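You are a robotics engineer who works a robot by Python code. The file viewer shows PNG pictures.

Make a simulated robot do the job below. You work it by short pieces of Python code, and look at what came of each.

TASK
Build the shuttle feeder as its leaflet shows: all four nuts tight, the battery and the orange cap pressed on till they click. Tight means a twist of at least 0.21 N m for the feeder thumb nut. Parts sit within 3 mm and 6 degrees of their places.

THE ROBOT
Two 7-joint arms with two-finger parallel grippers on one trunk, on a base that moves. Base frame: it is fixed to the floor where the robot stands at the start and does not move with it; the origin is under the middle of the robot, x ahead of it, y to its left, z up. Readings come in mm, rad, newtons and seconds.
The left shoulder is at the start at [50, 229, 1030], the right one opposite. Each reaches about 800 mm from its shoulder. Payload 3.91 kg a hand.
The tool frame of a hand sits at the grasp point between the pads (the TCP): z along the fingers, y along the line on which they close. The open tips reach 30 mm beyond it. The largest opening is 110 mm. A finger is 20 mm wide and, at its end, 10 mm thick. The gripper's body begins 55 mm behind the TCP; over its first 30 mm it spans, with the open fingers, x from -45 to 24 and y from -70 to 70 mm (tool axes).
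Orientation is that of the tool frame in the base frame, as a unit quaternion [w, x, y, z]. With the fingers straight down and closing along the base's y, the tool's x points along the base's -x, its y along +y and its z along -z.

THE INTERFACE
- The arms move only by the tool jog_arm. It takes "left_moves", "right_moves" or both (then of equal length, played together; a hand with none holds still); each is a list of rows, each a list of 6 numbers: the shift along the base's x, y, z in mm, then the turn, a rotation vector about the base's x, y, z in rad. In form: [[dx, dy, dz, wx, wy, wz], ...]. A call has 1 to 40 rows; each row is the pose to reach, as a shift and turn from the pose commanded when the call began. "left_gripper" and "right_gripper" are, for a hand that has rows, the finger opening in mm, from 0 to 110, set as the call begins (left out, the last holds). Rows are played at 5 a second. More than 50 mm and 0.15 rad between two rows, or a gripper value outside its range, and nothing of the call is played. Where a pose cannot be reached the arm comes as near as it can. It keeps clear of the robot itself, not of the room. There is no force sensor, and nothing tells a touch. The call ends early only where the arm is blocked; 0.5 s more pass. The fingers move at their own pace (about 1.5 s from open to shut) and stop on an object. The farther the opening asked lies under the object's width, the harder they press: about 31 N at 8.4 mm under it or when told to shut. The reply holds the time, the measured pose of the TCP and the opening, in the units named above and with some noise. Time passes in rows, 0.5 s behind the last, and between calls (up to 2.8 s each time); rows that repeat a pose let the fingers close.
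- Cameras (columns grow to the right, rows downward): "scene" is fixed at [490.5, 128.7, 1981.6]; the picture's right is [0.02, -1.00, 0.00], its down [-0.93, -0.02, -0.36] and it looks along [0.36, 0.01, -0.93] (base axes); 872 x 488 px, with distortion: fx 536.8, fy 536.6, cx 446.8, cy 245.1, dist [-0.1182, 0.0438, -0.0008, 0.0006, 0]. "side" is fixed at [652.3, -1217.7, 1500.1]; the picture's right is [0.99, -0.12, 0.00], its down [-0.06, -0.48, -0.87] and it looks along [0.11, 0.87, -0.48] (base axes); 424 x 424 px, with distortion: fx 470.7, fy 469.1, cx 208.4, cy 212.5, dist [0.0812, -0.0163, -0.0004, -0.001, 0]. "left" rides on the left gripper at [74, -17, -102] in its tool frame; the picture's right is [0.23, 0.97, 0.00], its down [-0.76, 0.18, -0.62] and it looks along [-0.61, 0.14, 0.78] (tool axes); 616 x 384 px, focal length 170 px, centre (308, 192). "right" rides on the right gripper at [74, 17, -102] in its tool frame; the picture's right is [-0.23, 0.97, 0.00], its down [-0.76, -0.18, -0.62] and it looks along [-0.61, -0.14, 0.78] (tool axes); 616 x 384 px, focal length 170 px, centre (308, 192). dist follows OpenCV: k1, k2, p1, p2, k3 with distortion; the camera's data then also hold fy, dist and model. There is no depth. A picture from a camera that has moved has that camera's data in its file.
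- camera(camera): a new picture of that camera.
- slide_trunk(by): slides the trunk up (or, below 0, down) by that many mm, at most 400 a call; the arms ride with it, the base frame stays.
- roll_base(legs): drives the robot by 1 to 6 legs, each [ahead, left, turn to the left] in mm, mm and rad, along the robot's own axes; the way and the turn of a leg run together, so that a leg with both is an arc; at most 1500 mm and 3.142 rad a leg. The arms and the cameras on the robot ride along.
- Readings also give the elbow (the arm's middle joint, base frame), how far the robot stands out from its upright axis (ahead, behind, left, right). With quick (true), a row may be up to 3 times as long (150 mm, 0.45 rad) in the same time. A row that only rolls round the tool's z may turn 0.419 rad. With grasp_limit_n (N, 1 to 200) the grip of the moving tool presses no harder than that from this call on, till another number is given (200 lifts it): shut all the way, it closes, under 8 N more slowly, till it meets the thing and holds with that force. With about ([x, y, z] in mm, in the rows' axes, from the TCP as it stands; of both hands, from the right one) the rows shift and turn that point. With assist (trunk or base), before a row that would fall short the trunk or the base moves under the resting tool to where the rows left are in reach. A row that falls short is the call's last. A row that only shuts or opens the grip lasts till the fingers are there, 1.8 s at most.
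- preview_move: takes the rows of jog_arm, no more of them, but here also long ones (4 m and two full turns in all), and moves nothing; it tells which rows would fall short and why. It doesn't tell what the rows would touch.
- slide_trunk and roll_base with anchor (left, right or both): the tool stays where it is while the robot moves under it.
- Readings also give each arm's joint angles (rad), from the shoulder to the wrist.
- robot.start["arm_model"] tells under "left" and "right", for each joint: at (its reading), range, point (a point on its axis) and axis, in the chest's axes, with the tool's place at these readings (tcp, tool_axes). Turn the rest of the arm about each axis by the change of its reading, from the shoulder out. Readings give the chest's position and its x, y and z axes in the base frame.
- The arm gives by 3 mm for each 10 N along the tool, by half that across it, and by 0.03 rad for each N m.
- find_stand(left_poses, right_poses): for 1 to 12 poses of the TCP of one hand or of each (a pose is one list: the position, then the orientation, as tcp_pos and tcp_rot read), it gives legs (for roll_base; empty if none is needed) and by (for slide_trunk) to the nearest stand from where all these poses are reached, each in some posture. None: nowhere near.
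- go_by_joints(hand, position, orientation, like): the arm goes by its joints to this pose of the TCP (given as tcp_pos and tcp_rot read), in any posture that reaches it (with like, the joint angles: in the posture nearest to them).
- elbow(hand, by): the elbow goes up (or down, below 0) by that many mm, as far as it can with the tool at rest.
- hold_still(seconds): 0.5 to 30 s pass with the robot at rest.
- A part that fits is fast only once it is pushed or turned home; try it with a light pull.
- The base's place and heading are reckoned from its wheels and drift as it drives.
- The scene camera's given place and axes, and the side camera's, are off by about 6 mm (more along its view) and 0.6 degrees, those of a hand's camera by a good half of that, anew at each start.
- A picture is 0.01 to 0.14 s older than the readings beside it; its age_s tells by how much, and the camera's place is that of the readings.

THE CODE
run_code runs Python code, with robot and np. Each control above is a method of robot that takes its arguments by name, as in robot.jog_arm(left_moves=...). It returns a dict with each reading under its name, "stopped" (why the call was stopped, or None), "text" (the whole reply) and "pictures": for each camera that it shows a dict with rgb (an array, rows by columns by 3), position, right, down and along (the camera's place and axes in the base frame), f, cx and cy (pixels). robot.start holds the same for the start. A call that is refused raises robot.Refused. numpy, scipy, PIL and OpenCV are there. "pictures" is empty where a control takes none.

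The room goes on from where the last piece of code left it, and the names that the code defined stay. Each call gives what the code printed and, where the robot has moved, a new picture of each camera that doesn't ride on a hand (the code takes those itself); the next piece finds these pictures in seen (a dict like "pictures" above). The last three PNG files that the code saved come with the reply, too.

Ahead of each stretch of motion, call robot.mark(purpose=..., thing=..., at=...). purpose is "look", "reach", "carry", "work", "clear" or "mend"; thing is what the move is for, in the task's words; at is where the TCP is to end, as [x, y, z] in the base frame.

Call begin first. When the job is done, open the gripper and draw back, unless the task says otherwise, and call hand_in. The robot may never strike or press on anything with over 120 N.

Request:
begin()

```text
The code runs in /workdir/runs/start0.
time: 0.0
left_tcp_pos: [533.8, 201.8, 1046.0]
left_tcp_rot: [0.0, 0.0, 1.0, 0.0]
left_width: 110.1
left_joint angles: [1.827, 0.518, -1.311, 1.201, 1.649, -2.011, 0.73]
left_elbow: [316.4, 365.3, 1105.7]
right_tcp_pos: [386.0, -158.1, 1041.7]
right_tcp_rot: [0.0, 0.0, 1.0, 0.001]
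right_width: 109.9
right_joint angles: [1.817, 0.684, -1.196, 1.854, -1.21, 2.011, -1.854]
right_elbow: [294.7, -411.3, 1095.5]
trunk travel left (down, up): [-250.0, 253.0]
robot x, y, heading: [-1.2, 2.7, 0.001]
stands out: [582.0, 295.0, 436.0, 478.0]
chest position: [0.4, 0.4, 1029.6]
chest axes: [[1.0, 0.0, 0.0], [0.0, 1.0, 0.0], [0.0, 0.0, 1.0]]
at 0 s; pictures: scene, side
```

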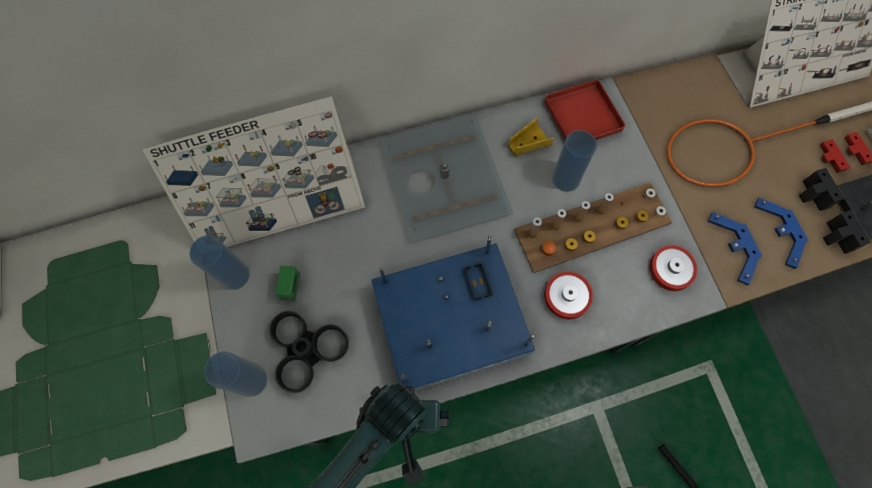

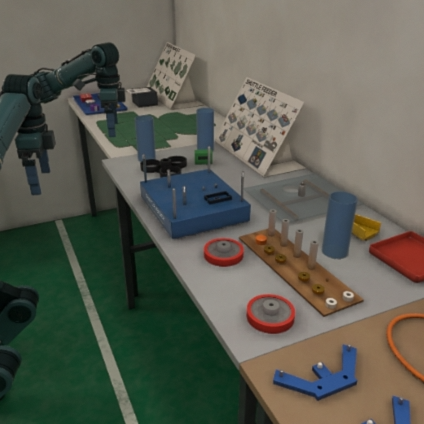

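```python
import numpy as np, cv2, os
from PIL import Image
print(robot.start.keys())
print(robot.start['arm_model'])
P={}
for c in ['scene','side','left','right']:
    r=robot.camera(camera=c)
    P[c]=r['pictures'][c]
    print({k:v for k,v in P[c].items() if k!='rgb'})
def save(a,n,s=1,box=None):
    if isinstance(a,dict): a=a['rgb']
    if box: a=a[box[1]:box[3],box[0]:box[2]]
    if s!=1: a=cv2.resize(a,None,fx=s,fy=s,interpolation=cv2.INTER_CUBIC)
    Image.fromarray(a).save(n)
save(P['scene'],'a.png',6,(130,85,380,255))
save(P['left'],'l.png',2)
save(P['right'],'r.png',2)
print(os.getcwd(), os.listdir('.'))
```

```text
dict_keys(['stopped', 'text', 'time', 'left_tcp_pos', 'left_tcp_rot', 'left_width', 'left_joint angles', 'left_elbow', 'right_tcp_pos', 'right_tcp_rot', 'right_width', 'right_joint angles', 'right_elbow', 'trunk travel left (down, up)', 'robot x, y, heading', 'stands out', 'chest position', 'chest axes', 'pictures', 'arm_model'])
{'left': {'at': [1.82788, 0.51924, -1.31092, 1.20026, 1.64969, -2.0101, 0.72937], 'range': [[-1.15192, 2.96706], [-0.40143, 2.56563], [-2.56563, 2.56563], [0.03491, 2.51327], [-2.86234, 2.86234], [-2.00713, 2.00713], [-3.00197, 3.00197]], 'point': [[50.0, 164.6, 0.0], [50.0, 229.0, 0.0], [128.1, 275.1, 20.5], [318.3, 366.0, 75.9], [395.9, 323.5, 118.1], [533.6, 200.6, 204.9], [533.7, 200.6, 149.9]], 'axis': [[0.0, -1.0, 0.0], [-0.2543, 0.0, 0.9671], [-0.8397, -0.4962, -0.2208], [0.3691, -0.2232, -0.9022], [-0.6754, 0.6025, -0.4253], [-0.6656, -0.7464, -0.0004], [-0.0003, -0.0002, 1.0]], 'slides': [False, False, False, False, False, False, False], 'tcp': [533.7, 200.7, 14.9], 'tool_axes': [[-1.0, -0.0012, -0.0003], [-0.0012, 1.0, 0.0002], [0.0003, 0.0002, -1.0]]}, 'right': {'at': [1.81636, 0.68347, -1.19625, 1.85389, -1.20934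, 2.00992, -1.85302], 'range': [[-1.15192, 2.96706], [-0.40143, 2.56563], [-2.56563, 2.56563], [0.03491, 2.51327], [-2.86234, 2.86234], [-2.00713, 2.00713], [-3.00197, 3.00197]], 'point': [[50.0, -164.6, 0.0], [50.0, -229.0, 0.0], [119.9, -287.7, 17.5], [292.8, -410.3, 68.4], [334.1, -335.0, 115.6], [385.5, -157.7, 202.4], [385.5, -157.7, 147.4]], 'axis': [[0.0, -1.0, 0.0], [0.243, 0.0, -0.97], [0.7521, -0.6315, 0.1884], [-0.4503, -0.2836, 0.8466], [0.252, 0.8693, 0.4253], [-0.9605, 0.2784, 0.0], [0.0, 0.0001, -1.0]], 'slides': [False, False, False, False, False, False, False], 'tcp': [385.5, -157.6, 12.4], 'tool_axes': [[-1.0, -0.0001, 0.0], [-0.0001, 1.0, 0.0001], [0.0, 0.0001, -1.0]]}}
{'position': array([ 490.5,  128.7, 1981.6]), 'right': array([ 0.018 , -0.9998,  0.    ]), 'down': array([-0.9343, -0.0168, -0.3562]), 'along': array([ 0.3561,  0.0064, -0.9344]), 'f': 536.8, 'cx': 446.8, 'cy': 245.1, 'fy': 536.6, 'dist': array([-0.1182,  0.0438, -0.0008,  0.0006,  0.    ]), 'model': 'radial', 'age_s': 0.105}
{'position': array([  652.3, -1217.7,  1500.1]), 'right': array([ 0.9927, -0.1204,  0.    ]), 'down': array([-0.0583, -0.4812, -0.8747]), 'along': array([ 0.1053,  0.8683, -0.4847]), 'f': 470.7, 'cx': 208.4, 'cy': 212.5, 'fy': 469.1, 'dist': array([ 0.0812, -0.0163, -0.0004, -0.001 ,  0.    ]), 'model': 'radial', 'age_s': 0.088}
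{'position': array([ 459.2,  184.6, 1145.2]), 'right': array([-2.303e-01,  9.732e-01, -5.000e-04]), 'down': array([0.7617, 0.1805, 0.6223]), 'along': array([ 0.6057,  0.1429, -0.7829]), 'f': 170.2, 'cx': 308.0, 'cy': 192.0, 'age_s': 0.087}
{'position': array([ 312.2, -140.8, 1144.1]), 'right': array([ 2.269e-01,  9.739e-01, -3.000e-04]), 'down': array([ 0.762 , -0.1774,  0.6228]), 'along': array([ 0.6065, -0.1416, -0.7824]), 'f': 170.2, 'cx': 308.0, 'cy': 192.0, 'age_s': 0.115}
/workdir/runs/start0 ['now.json', '.link', 'r.png', '.new', 'a.png', '.mark', '.shown', 'l.png', 'printed.txt', 'pics']
at 0 s; pictures: a.png, l.png, r.png
```

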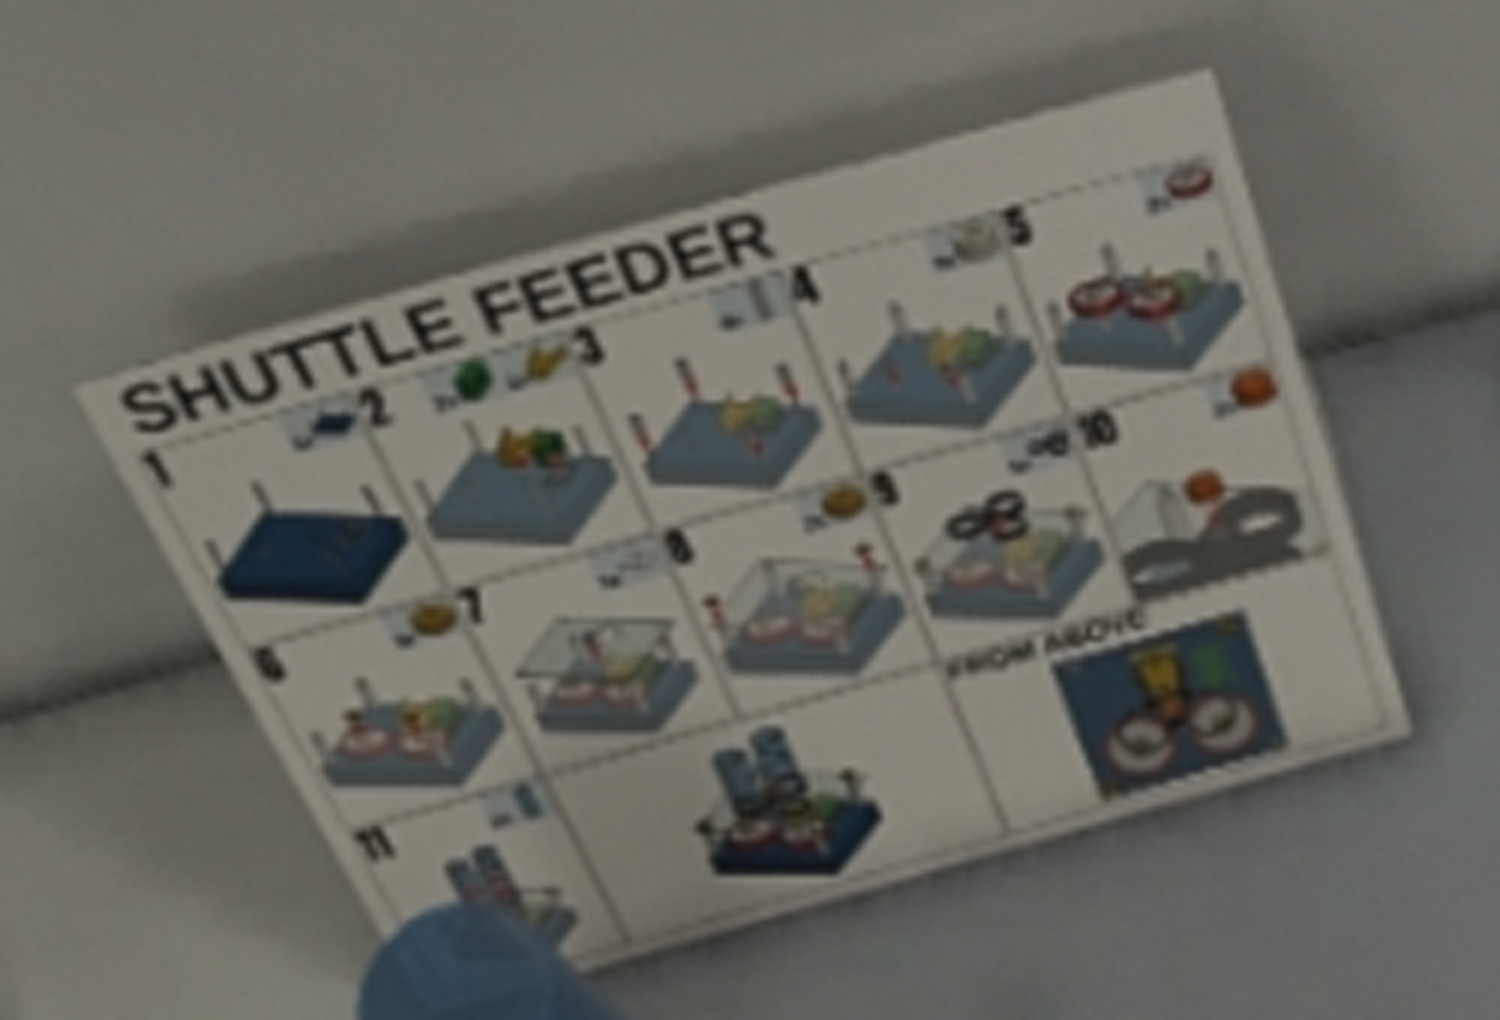

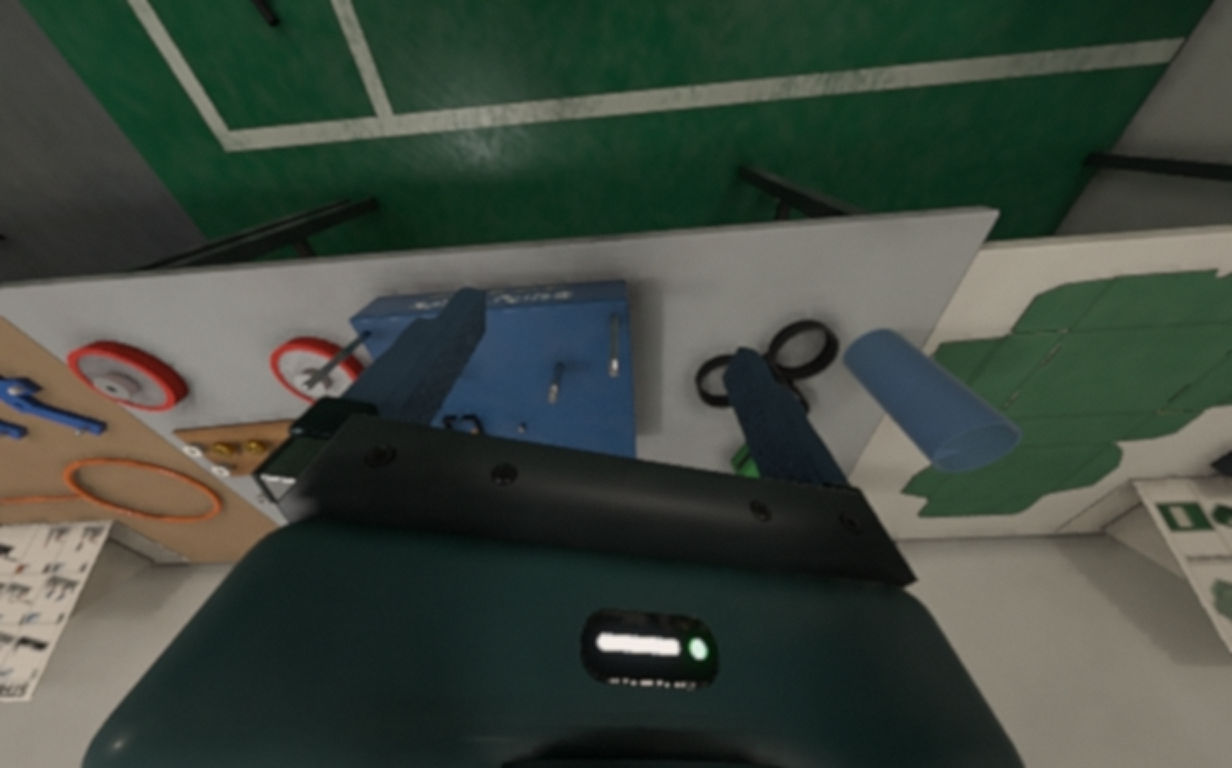

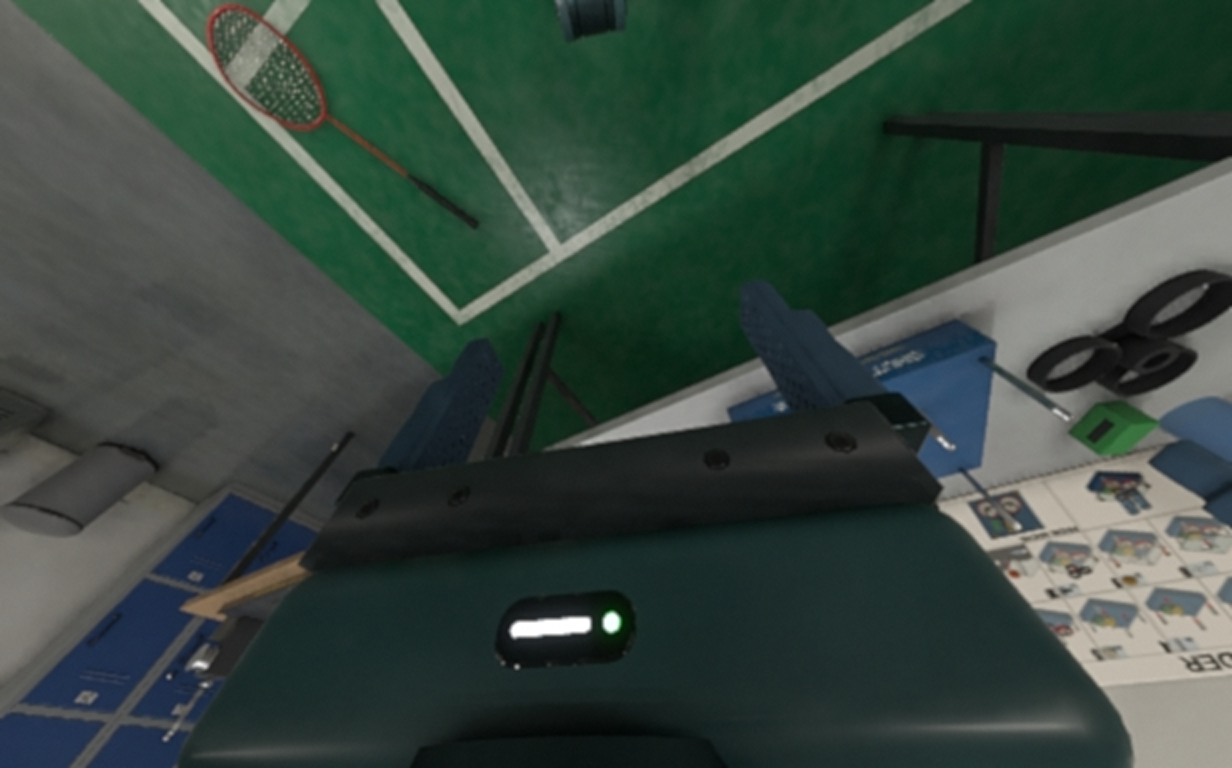

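```python
def avg(c,n=16):
    acc=None
    for i in range(n):
        r=robot.camera(camera=c); p=r['pictures'][c]
        acc=p['rgb'].astype(float) if acc is None else acc+p['rgb']
    p=dict(p); p['f32']=acc/n; p['rgb']=np.clip(acc/n,0,255).astype(np.uint8); p['name']=c
    return p
S0=avg('scene',24); D0=avg('side',24)
def crop(p,box,s,n,gain=1.0,grid=True,sharp=0):
    a=p['f32'] if 'f32' in p else p['rgb'].astype(float)
    a=a[box[1]:box[3],box[0]:box[2]].astype(np.float32)
    a=cv2.resize(a,None,fx=s,fy=s,interpolation=cv2.INTER_CUBIC)
    if sharp:
        a=a+sharp*(a-cv2.GaussianBlur(a,(0,0),s*1.0))
    a=np.clip(a*gain,0,255).astype(np.uint8).copy()
    if grid:
        st=10 if s>=5 else (20 if s>=3 else 50)
        for u in range((box[0]//st+1)*st,box[2],st):
            x=int((u-box[0]+.5)*s); cv2.line(a,(x,0),(x,8),(255,255,0),1); cv2.putText(a,str(u),(x-12,20),0,0.4,(255,255,0),1)
        for v in range((box[1]//st+1)*st,box[3],st):
            y=int((v-box[1]+.5)*s); cv2.line(a,(0,y),(8,y),(255,255,0),1); cv2.putText(a,str(v),(10,y+4),0,0.4,(255,255,0),1)
    if n: Image.fromarray(a).save(n)
    return a
crop(S0,(360,210,560,400),6,'a.png',1.7,sharp=.7)
crop(S0,(490,70,710,330),5,'b.png',1.6,sharp=.7)
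crop(D0,(120,90,424,350),5,'c.png',1.5,sharp=.7)
print(robot.camera(camera='scene')['time'] if 'time' in robot.camera(camera='scene') else 0)
```

```text
0
at 0 s; pictures: a.png, b.png, c.png
```

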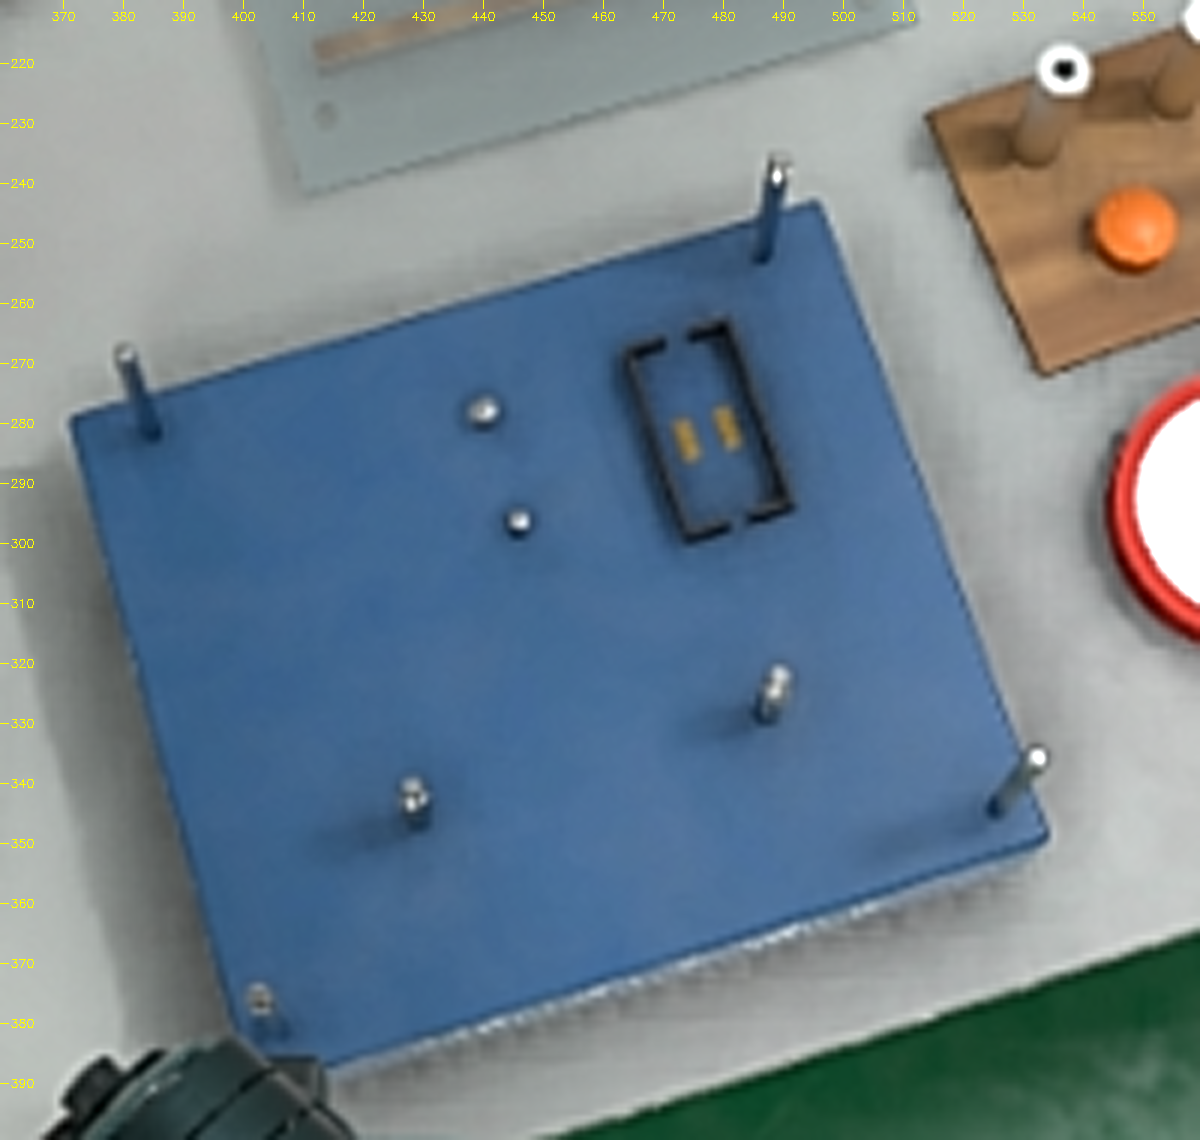

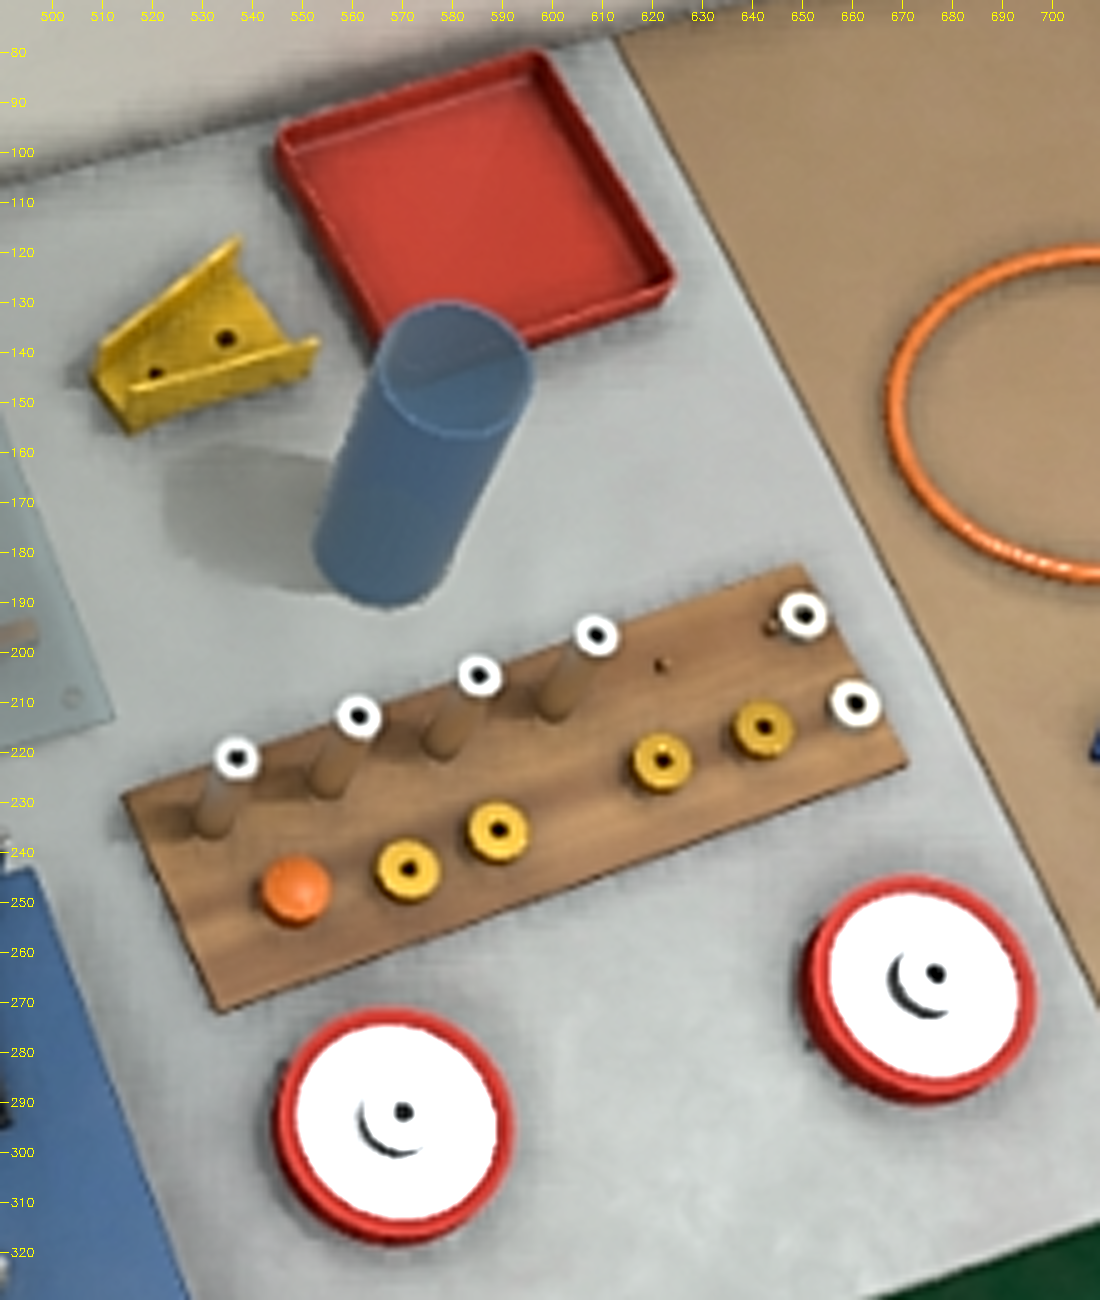

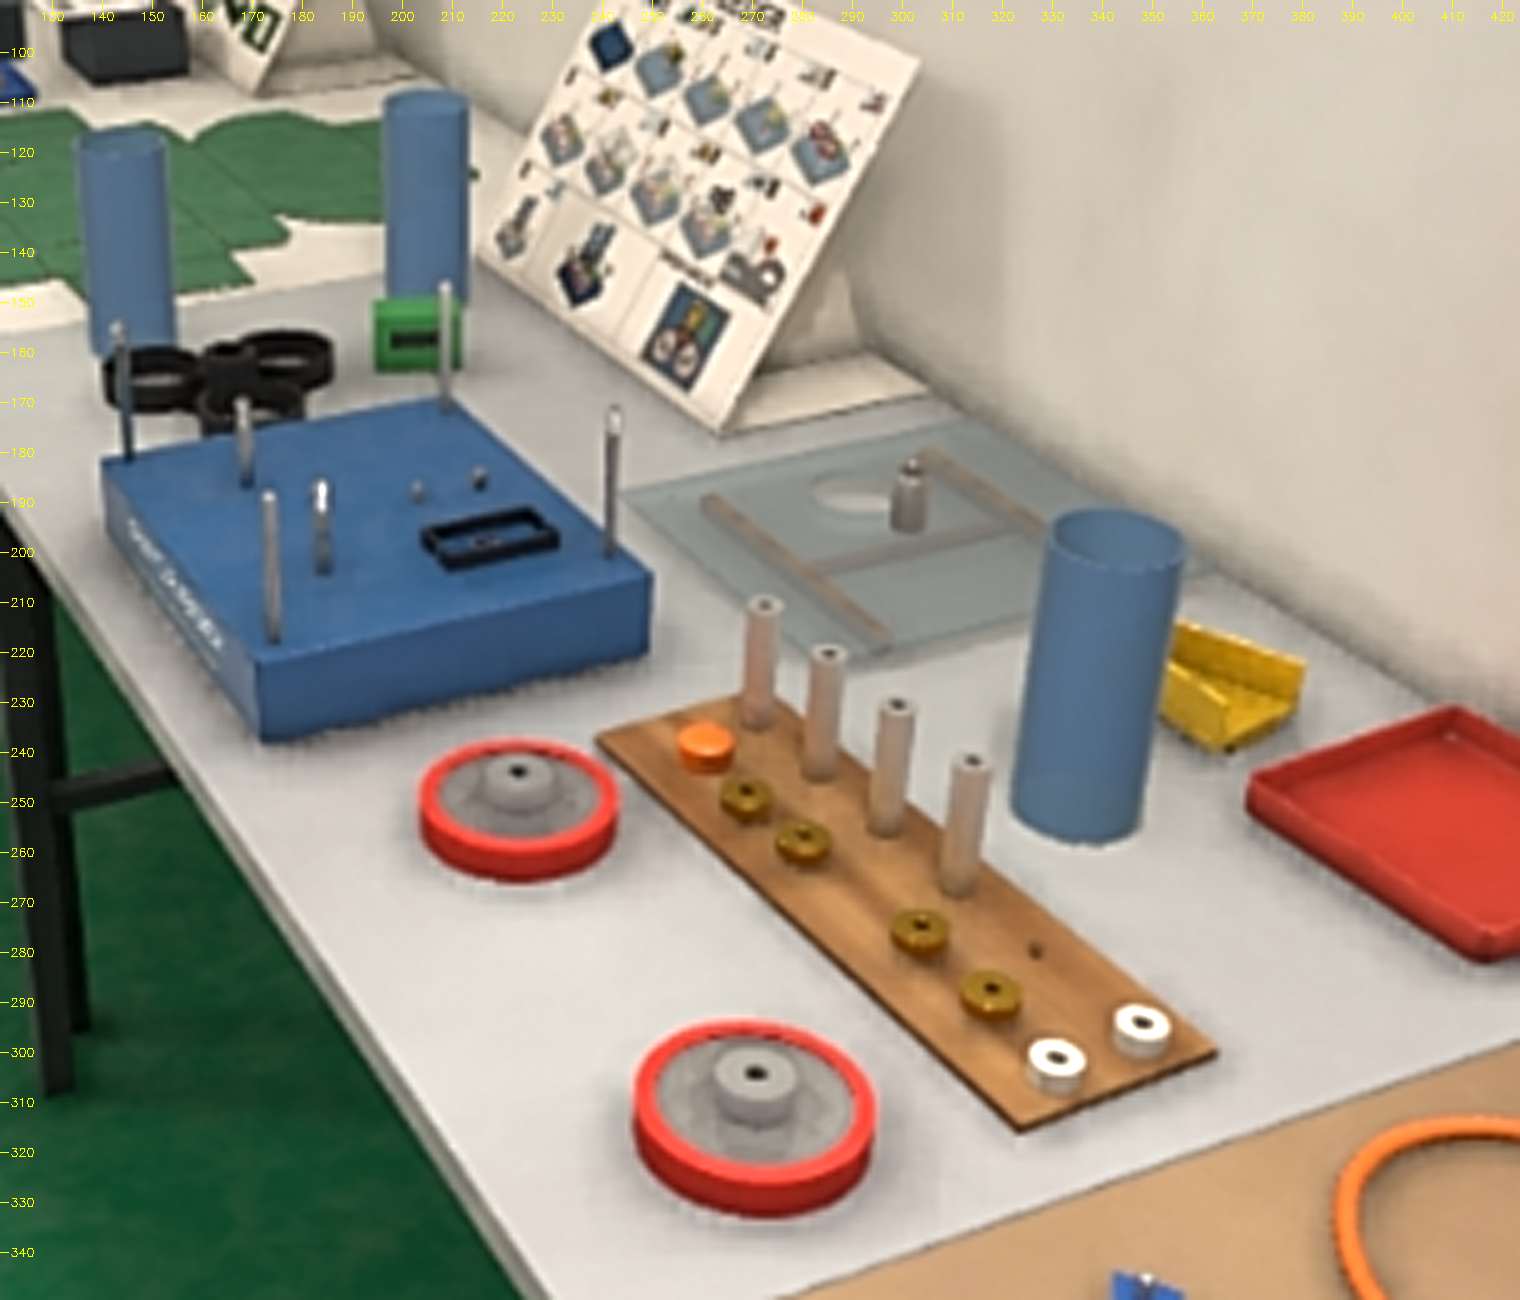

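```python
crop(S0,(370,105,520,250),8,'a.png',1.6,sharp=.7)
crop(S0,(180,225,380,410),6,'b.png',1.7,sharp=.7)
# rectified leaflet
src=np.float32([[142.3,149.3],[331.5,96.0],[364.8,207.3],[205,252]])
dst=np.float32([[0,0],[1500,0],[1500,1060],[0,1060]])
H=cv2.getPerspectiveTransform(src,dst)
a=cv2.warpPerspective(S0['f32'].astype(np.float32),H,(1500,1060),flags=cv2.INTER_CUBIC)
a=a+1.2*(a-cv2.GaussianBlur(a,(0,0),8))
Image.fromarray(np.clip(a*1.8,0,255).astype(np.uint8)).save('c.png')
```

```text
at 0 s; pictures: a.png, b.png, c.png
```

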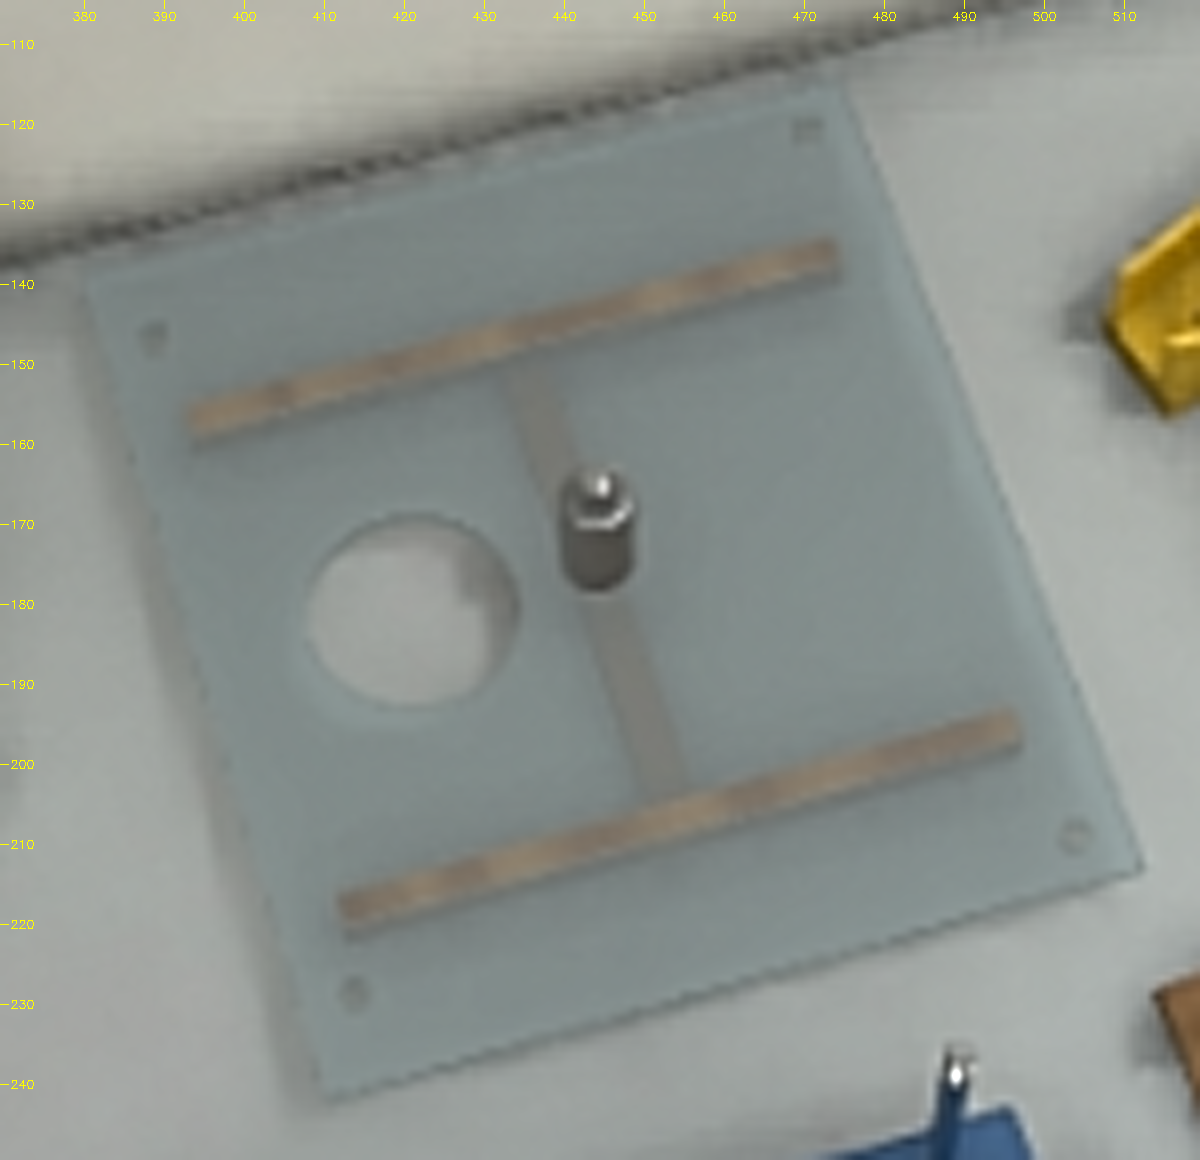

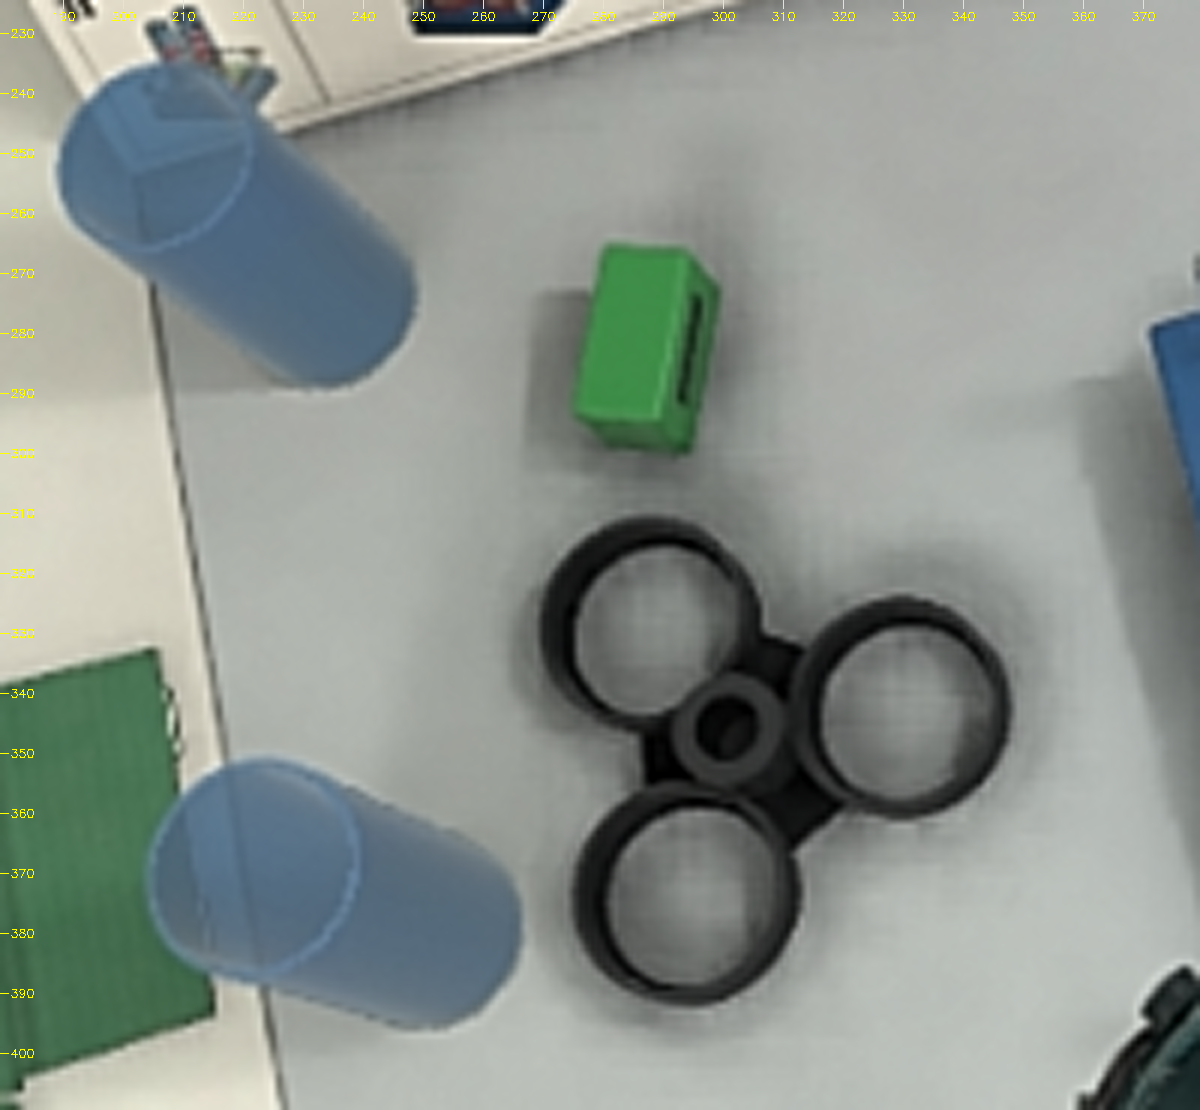

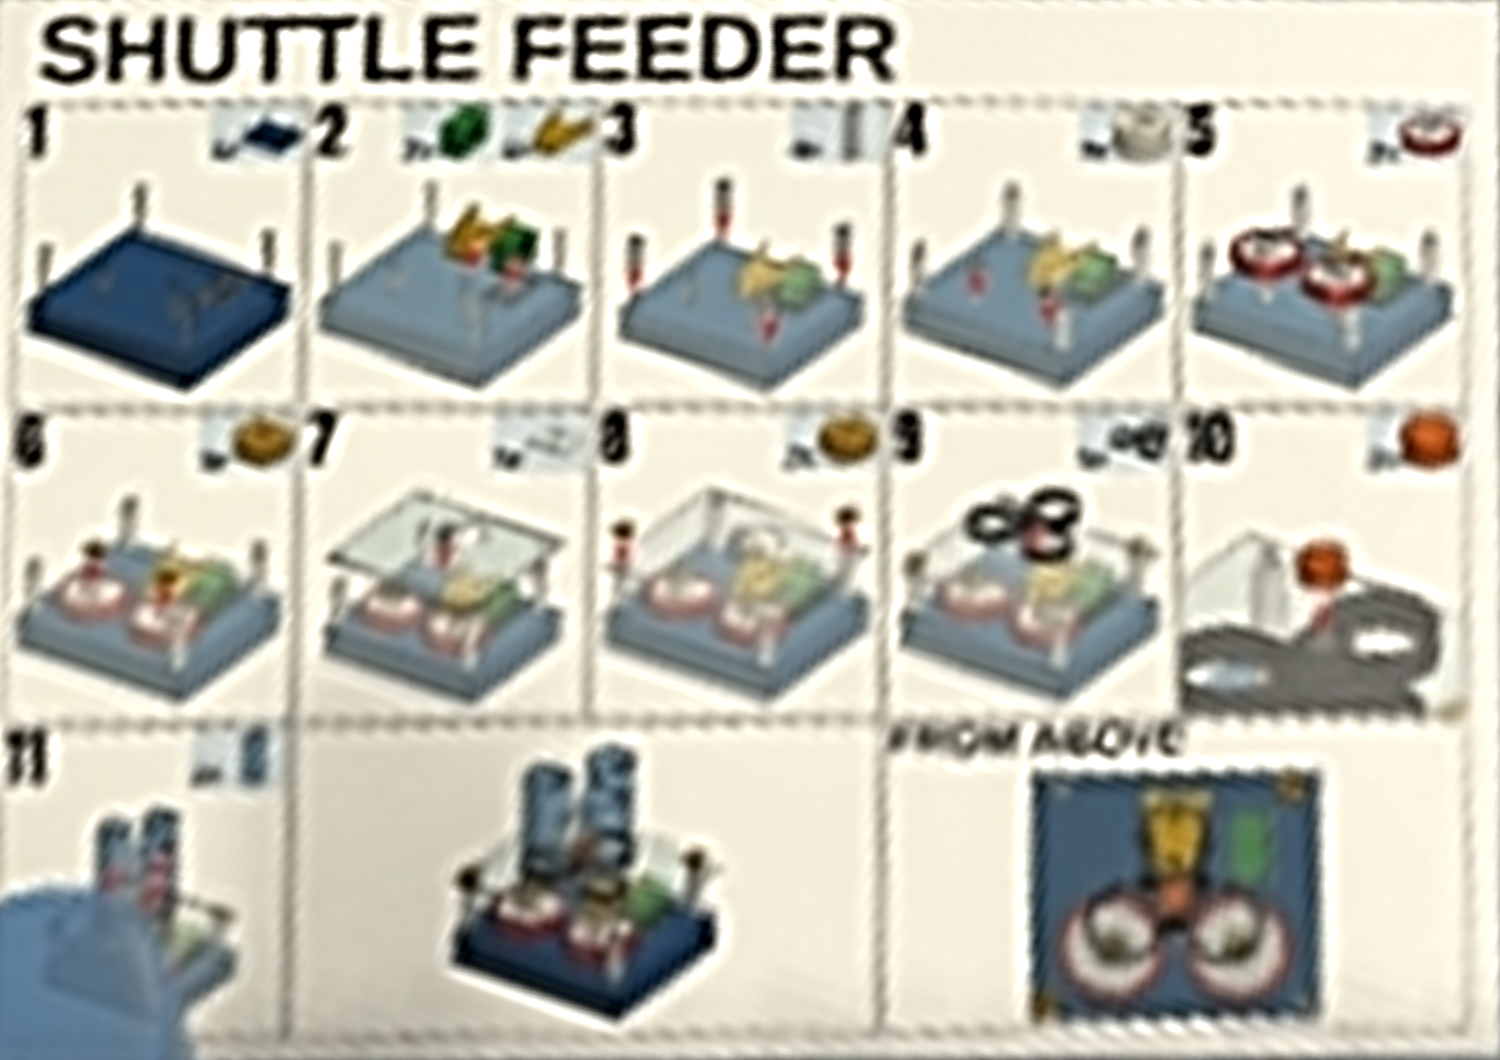

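```python
from scipy.spatial.transform import Rotation as Rot
from scipy.optimize import least_squares
np.set_printoptions(precision=2,suppress=True,linewidth=160)
def camR(p):
    R=np.array([p['right'],p['down'],p['along']],float)
    u,s,vt=np.linalg.svd(R); return u@vt
def Kd(p):
    return np.array([[p['f'],0,p['cx']],[0,p.get('fy',p['f']),p['cy']],[0,0,1.]]), np.array(p.get('dist',np.zeros(5)),float)
def proj(p,X):
    X=np.atleast_2d(np.array(X,float)); c=(X-p['position'])@camR(p).T
    x=c[:,0]/c[:,2]; y=c[:,1]/c[:,2]; K,d=Kd(p); r2=x*x+y*y
    k=1+d[0]*r2+d[1]*r2**2+d[4]*r2**3
    xd=x*k+2*d[2]*x*y+d[3]*(r2+2*x*x); yd=y*k+d[2]*(r2+2*y*y)+2*d[3]*x*y
    return np.c_[K[0,0]*xd+K[0,2],K[1,1]*yd+K[1,2]]
def ray(p,uv):
    K,d=Kd(p); n=cv2.undistortPointsIter(np.array([[uv]],float),K,d,None,None,(3,50,1e-9))[0,0]
    v=camR(p).T@np.array([n[0],n[1],1.]); return v/np.linalg.norm(v)
def onz(p,uv,z):
    v=ray(p,uv); return p['position']+v*(z-p['position'][2])/v[2]
def tri(*obs):
    A=np.zeros((3,3));b=np.zeros(3)
    for p,uv in obs:
        v=ray(p,uv);M=np.eye(3)-np.outer(v,v);A+=M;b+=M@p['position']
    X=np.linalg.solve(A,b)
    return X,[float(np.round(np.linalg.norm(proj(p,X)[0]-uv),1)) for p,uv in obs]
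def cv_(x,y,box,s): return (box[0]+x/s-.5,box[1]+y/s-.5)
a=lambda x,y:cv_(x,y,(360,210),6); b=lambda x,y:cv_(x,y,(490,70),5); d=lambda x,y:cv_(x,y,(120,90),5)
e=lambda x,y:cv_(x,y,(370,105),8); g=lambda x,y:cv_(x,y,(180,225),6)
FX={'pBLt':(a(126,353),d(446,286)),'pBLb':(a(151,432),d(446,410)),'pBRt':(a(779,163),d(614,410)),'pBRb':(a(762,258),d(609,556)),
'pFRt':(a(1038,758),d(270,495)),'pFRb':(a(996,810),d(274,640)),'pFLt':(a(260,997),d(119,326)),
'aLt':(a(413,788),d(244,402)),'aLb':(a(417,820),d(246,485)),'aRt':(a(780,676),d(321,484)),'aRb':(a(766,712),d(323,571)),
'pinB':(a(483,409),d(480,472)),'pinF':(a(519,520),d(418,486)),'cBR':(a(819,201),d(654,573)),'cFR':(a(1049,835),d(258,657)),
'sp1':(b(237,758),d(765,605)),'sp2':(b(359,716),d(829,654)),'sp3':(b(479,675),d(898,705)),'sp4':(b(596,635),d(973,761)),
'cap':(b(298,886),d(706,741)),'n1':(b(409,868),d(747,791)),'n2':(b(499,829),d(804,835)),'n3':(b(663,760),d(921,926)),'n4':(b(764,726),d(992,988)),
'w1':(b(804,615),d(1142,1022)),'w2':(b(856,703),d(1057,1057)),'wh1':(b(403,1111),d(518,772)),'wh2':(b(935,973),d(756,1073)),
'bd1':(b(122,797),None),'bd2':(b(219,1012),d(595,738)),'bd3':(b(909,765),d(1021,1129)),'bd4':(b(801,563),d(1218,1051)),
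'tube3':(b(455,368),d(1117,540)),'tube2':(g(155,157),d(426,100)),'tube1':(g(254,870),d(122,140)),'carhub':(g(724,728),d(228,350)),
'deckpin':(e(599,475),d(912,462)),'deckFL':(e(327,1103),d(617,495)),'deckBL':(e(85,278),d(965,418)),'chA':(b(238,237),d(1180,622)),'chB':(b(316,340),d(1304,662)),
'tray':(b(540,50),None)}
for k,(u,v) in FX.items():
    if v is not None: print(k,*tri((S0,u),(D0,v)))
```

```text
pBLt [836.61 272.72 923.91] [1.3, 0.8]
pBLb [836.52 274.06 831.64] [1.0, 0.7]
pBRt [909.7   46.51 928.54] [1.2, 0.9]
pBRb [909.94  45.69 830.59] [1.1, 0.8]
pFRt [700.23 -38.14 925.14] [1.3, 0.9]
pFRb [699.55 -37.14 831.78] [1.3, 1.0]
pFLt [617.55 216.08 927.43] [1.2, 0.7]
aLt [693.84 170.05 890.49] [1.1, 0.7]
aLb [693.03 170.5  831.48] [1.2, 0.8]
aRt [734.27  44.71 890.39] [1.4, 1.0]
aRb [734.12  45.33 831.36] [1.4, 1.0]
pinB [844.07 150.17 842.23] [1.3, 0.9]
pinF [802.06 136.05 841.3 ] [1.3, 0.9]
cBR [933.93  23.53 828.99] [1.2, 0.9]
cFR [690.04 -55.96 832.06] [1.6, 1.2]
sp1 [979.08 -68.81 854.31] [1.5, 1.2]
sp2 [1001.28 -126.56  853.63] [1.6, 1.4]
sp3 [1023.17 -184.27  853.96] [1.7, 1.5]
sp4 [1045.27 -241.85  853.68] [1.7, 1.6]
cap [ 940.78 -106.7   789.16] [1.7, 1.5]
n1 [ 951.31 -160.7   789.37] [1.6, 1.4]
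n2 [ 971.87 -205.85  789.38] [1.7, 1.5]
n3 [1010.02 -290.43  788.63] [1.7, 1.7]
n4 [1029.08 -343.14  788.96] [1.8, 1.8]
w1 [1092.46 -372.25  785.89] [1.7, 1.8]
w2 [1043.85 -392.83  786.13] [1.8, 2.0]
wh1 [ 826.39 -147.41  802.73] [1.8, 1.5]
wh2 [ 896.71 -407.17  802.13] [1.9, 2.0]
bd2 [883.4  -69.39 771.91] [1.5, 1.2]
bd3 [1017.77 -422.62  770.99] [1.7, 1.8]
bd4 [1128.88 -380.15  771.86] [1.8, 2.0]
tube3 [1138.95 -163.    934.64] [1.7, 1.5]
tube2 [864.61 647.57 938.8 ] [0.6, 0.3]
tube1 [619.11 572.39 937.52] [0.0, 0.0]
carhub [691.42 456.45 808.17] [0.9, 0.5]
deckpin [1132.83  146.54  835.82] [2.0, 1.5]
deckFL [949.88 224.22 783.39] [1.0, 0.7]
deckBL [1228.93  314.88  787.84] [2.3, 1.6]
chA [1241.34  -79.92  845.59] [10.6, 9.4]
chB [1252.21 -130.76  821.15] [8.0, 7.5]
at 0 s; pictures: none, as the robot has not moved
```

```python
R0=avg('right',8); L0=avg('left',8)
crop(D0,(0,40,200,424),3,'a.png',2.2)
crop(R0,(0,0,616,260),2.4,'b.png',1.8)
crop(L0,(0,0,616,260),2.4,'c.png',1.8)
TH=0.312
Rz=lambda t:np.array([[np.cos(t),-np.sin(t),0],[np.sin(t),np.cos(t),0],[0,0,1.]])
toT=lambda X:Rz(-TH)@np.array(X,float)
for n,uv,z in [('tFL',(237,461.5),767),('tFR',(725,308),767),('tBR',(612,77),767),('bat',g(645,332),817),('chute',b(190,356),772),
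 ('h1',e(153,335),787),('h2',e(807,130),787),('h3',e(1076,836),787),('h4',e(355,993),787),('hole',e(412,611),787),('sp',e(598,555),787)]:
    print(n,onz(S0,uv,z),toT(onz(S0,uv,z)))
for k,(u,v) in FX.items():
    if v is not None: print(k,toT(tri((S0,u),(D0,v))[0]))
```

```text
tFL [442.97 582.74 767.  ] [600.47 418.63 767.  ]
tFR [ 804.18 -530.12  767.  ] [ 602.63 -751.38  767.  ]
tBR [1468.42 -318.99  767.  ] [1299.6  -754.34  767.  ]
bat [842.48 501.27 817.  ] [955.68 218.47 817.  ]
chute [1248.38  -69.35  772.  ] [1166.82 -449.2   772.  ]
h1 [1215.2   291.63  787.  ] [1246.05  -95.47  787.  ]
h2 [1296.87   81.24  787.  ] [1259.2  -320.77  787.  ]
h3 [1042.89   -1.42  787.  ] [ 992.1  -321.48  787.  ]
h4 [986.87 217.03 787.  ] [1005.84  -96.37  787.  ]
hole [1116.48  204.49  787.  ] [1125.35 -148.1   787.  ]
sp [1137.27  146.76  787.  ] [1127.41 -209.42  787.  ]
pBLt [879.94   2.74 923.91]
pBLb [880.26   4.05 831.64]
pBRt [ 880.06 -234.98  928.54]
pBRb [ 880.03 -235.83  830.59]
pFRt [ 654.72 -251.24  925.14]
pFRb [ 654.38 -250.08  831.78]
pFLt [654.06  16.08 927.43]
aLt [712.54 -51.14 890.49]
aLb [711.91 -50.47 831.48]
aRt [ 712.55 -182.84  890.39]
aRb [ 712.6  -182.2   831.36]
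pinB [ 849.42 -116.17  842.23]
pinF [ 805.1  -116.73  841.3 ]
cBR [ 896.06 -264.29  828.99]
cFR [ 639.55 -265.07  832.06]
sp1 [ 910.69 -366.03  854.31]
sp2 [ 914.09 -427.81  853.63]
sp3 [ 917.21 -489.45  853.96]
sp4 [ 920.57 -551.03  853.68]
cap [ 862.6  -390.33  789.16]
n1 [ 856.05 -444.96  789.37]
n2 [ 861.76 -494.24  789.38]
n3 [ 872.11 -586.45  788.63]
n4 [ 874.06 -642.46  788.96]
w1 [ 925.45 -689.62  785.89]
w2 [ 872.87 -694.29  786.13]
wh1 [ 741.24 -393.97  802.73]
wh2 [ 728.43 -662.77  802.13]
bd2 [ 819.45 -337.21  771.91]
bd3 [ 838.91 -714.64  770.99]
bd4 [ 957.69 -708.32  771.86]
tube3 [1033.93 -504.75  934.64]
tube2 [1021.65  350.91  938.8 ]
tube1 [764.92 354.72 937.52]
carhub [798.16 222.18 808.17]
deckpin [1123.12 -208.27  835.82]
deckFL [972.85 -78.18 783.39]
deckBL [1266.26  -77.55  787.84]
chA [1156.88 -457.11  845.59]
chB [1151.61 -508.83  821.15]
at 0 s; pictures: a.png, b.png, c.png
```

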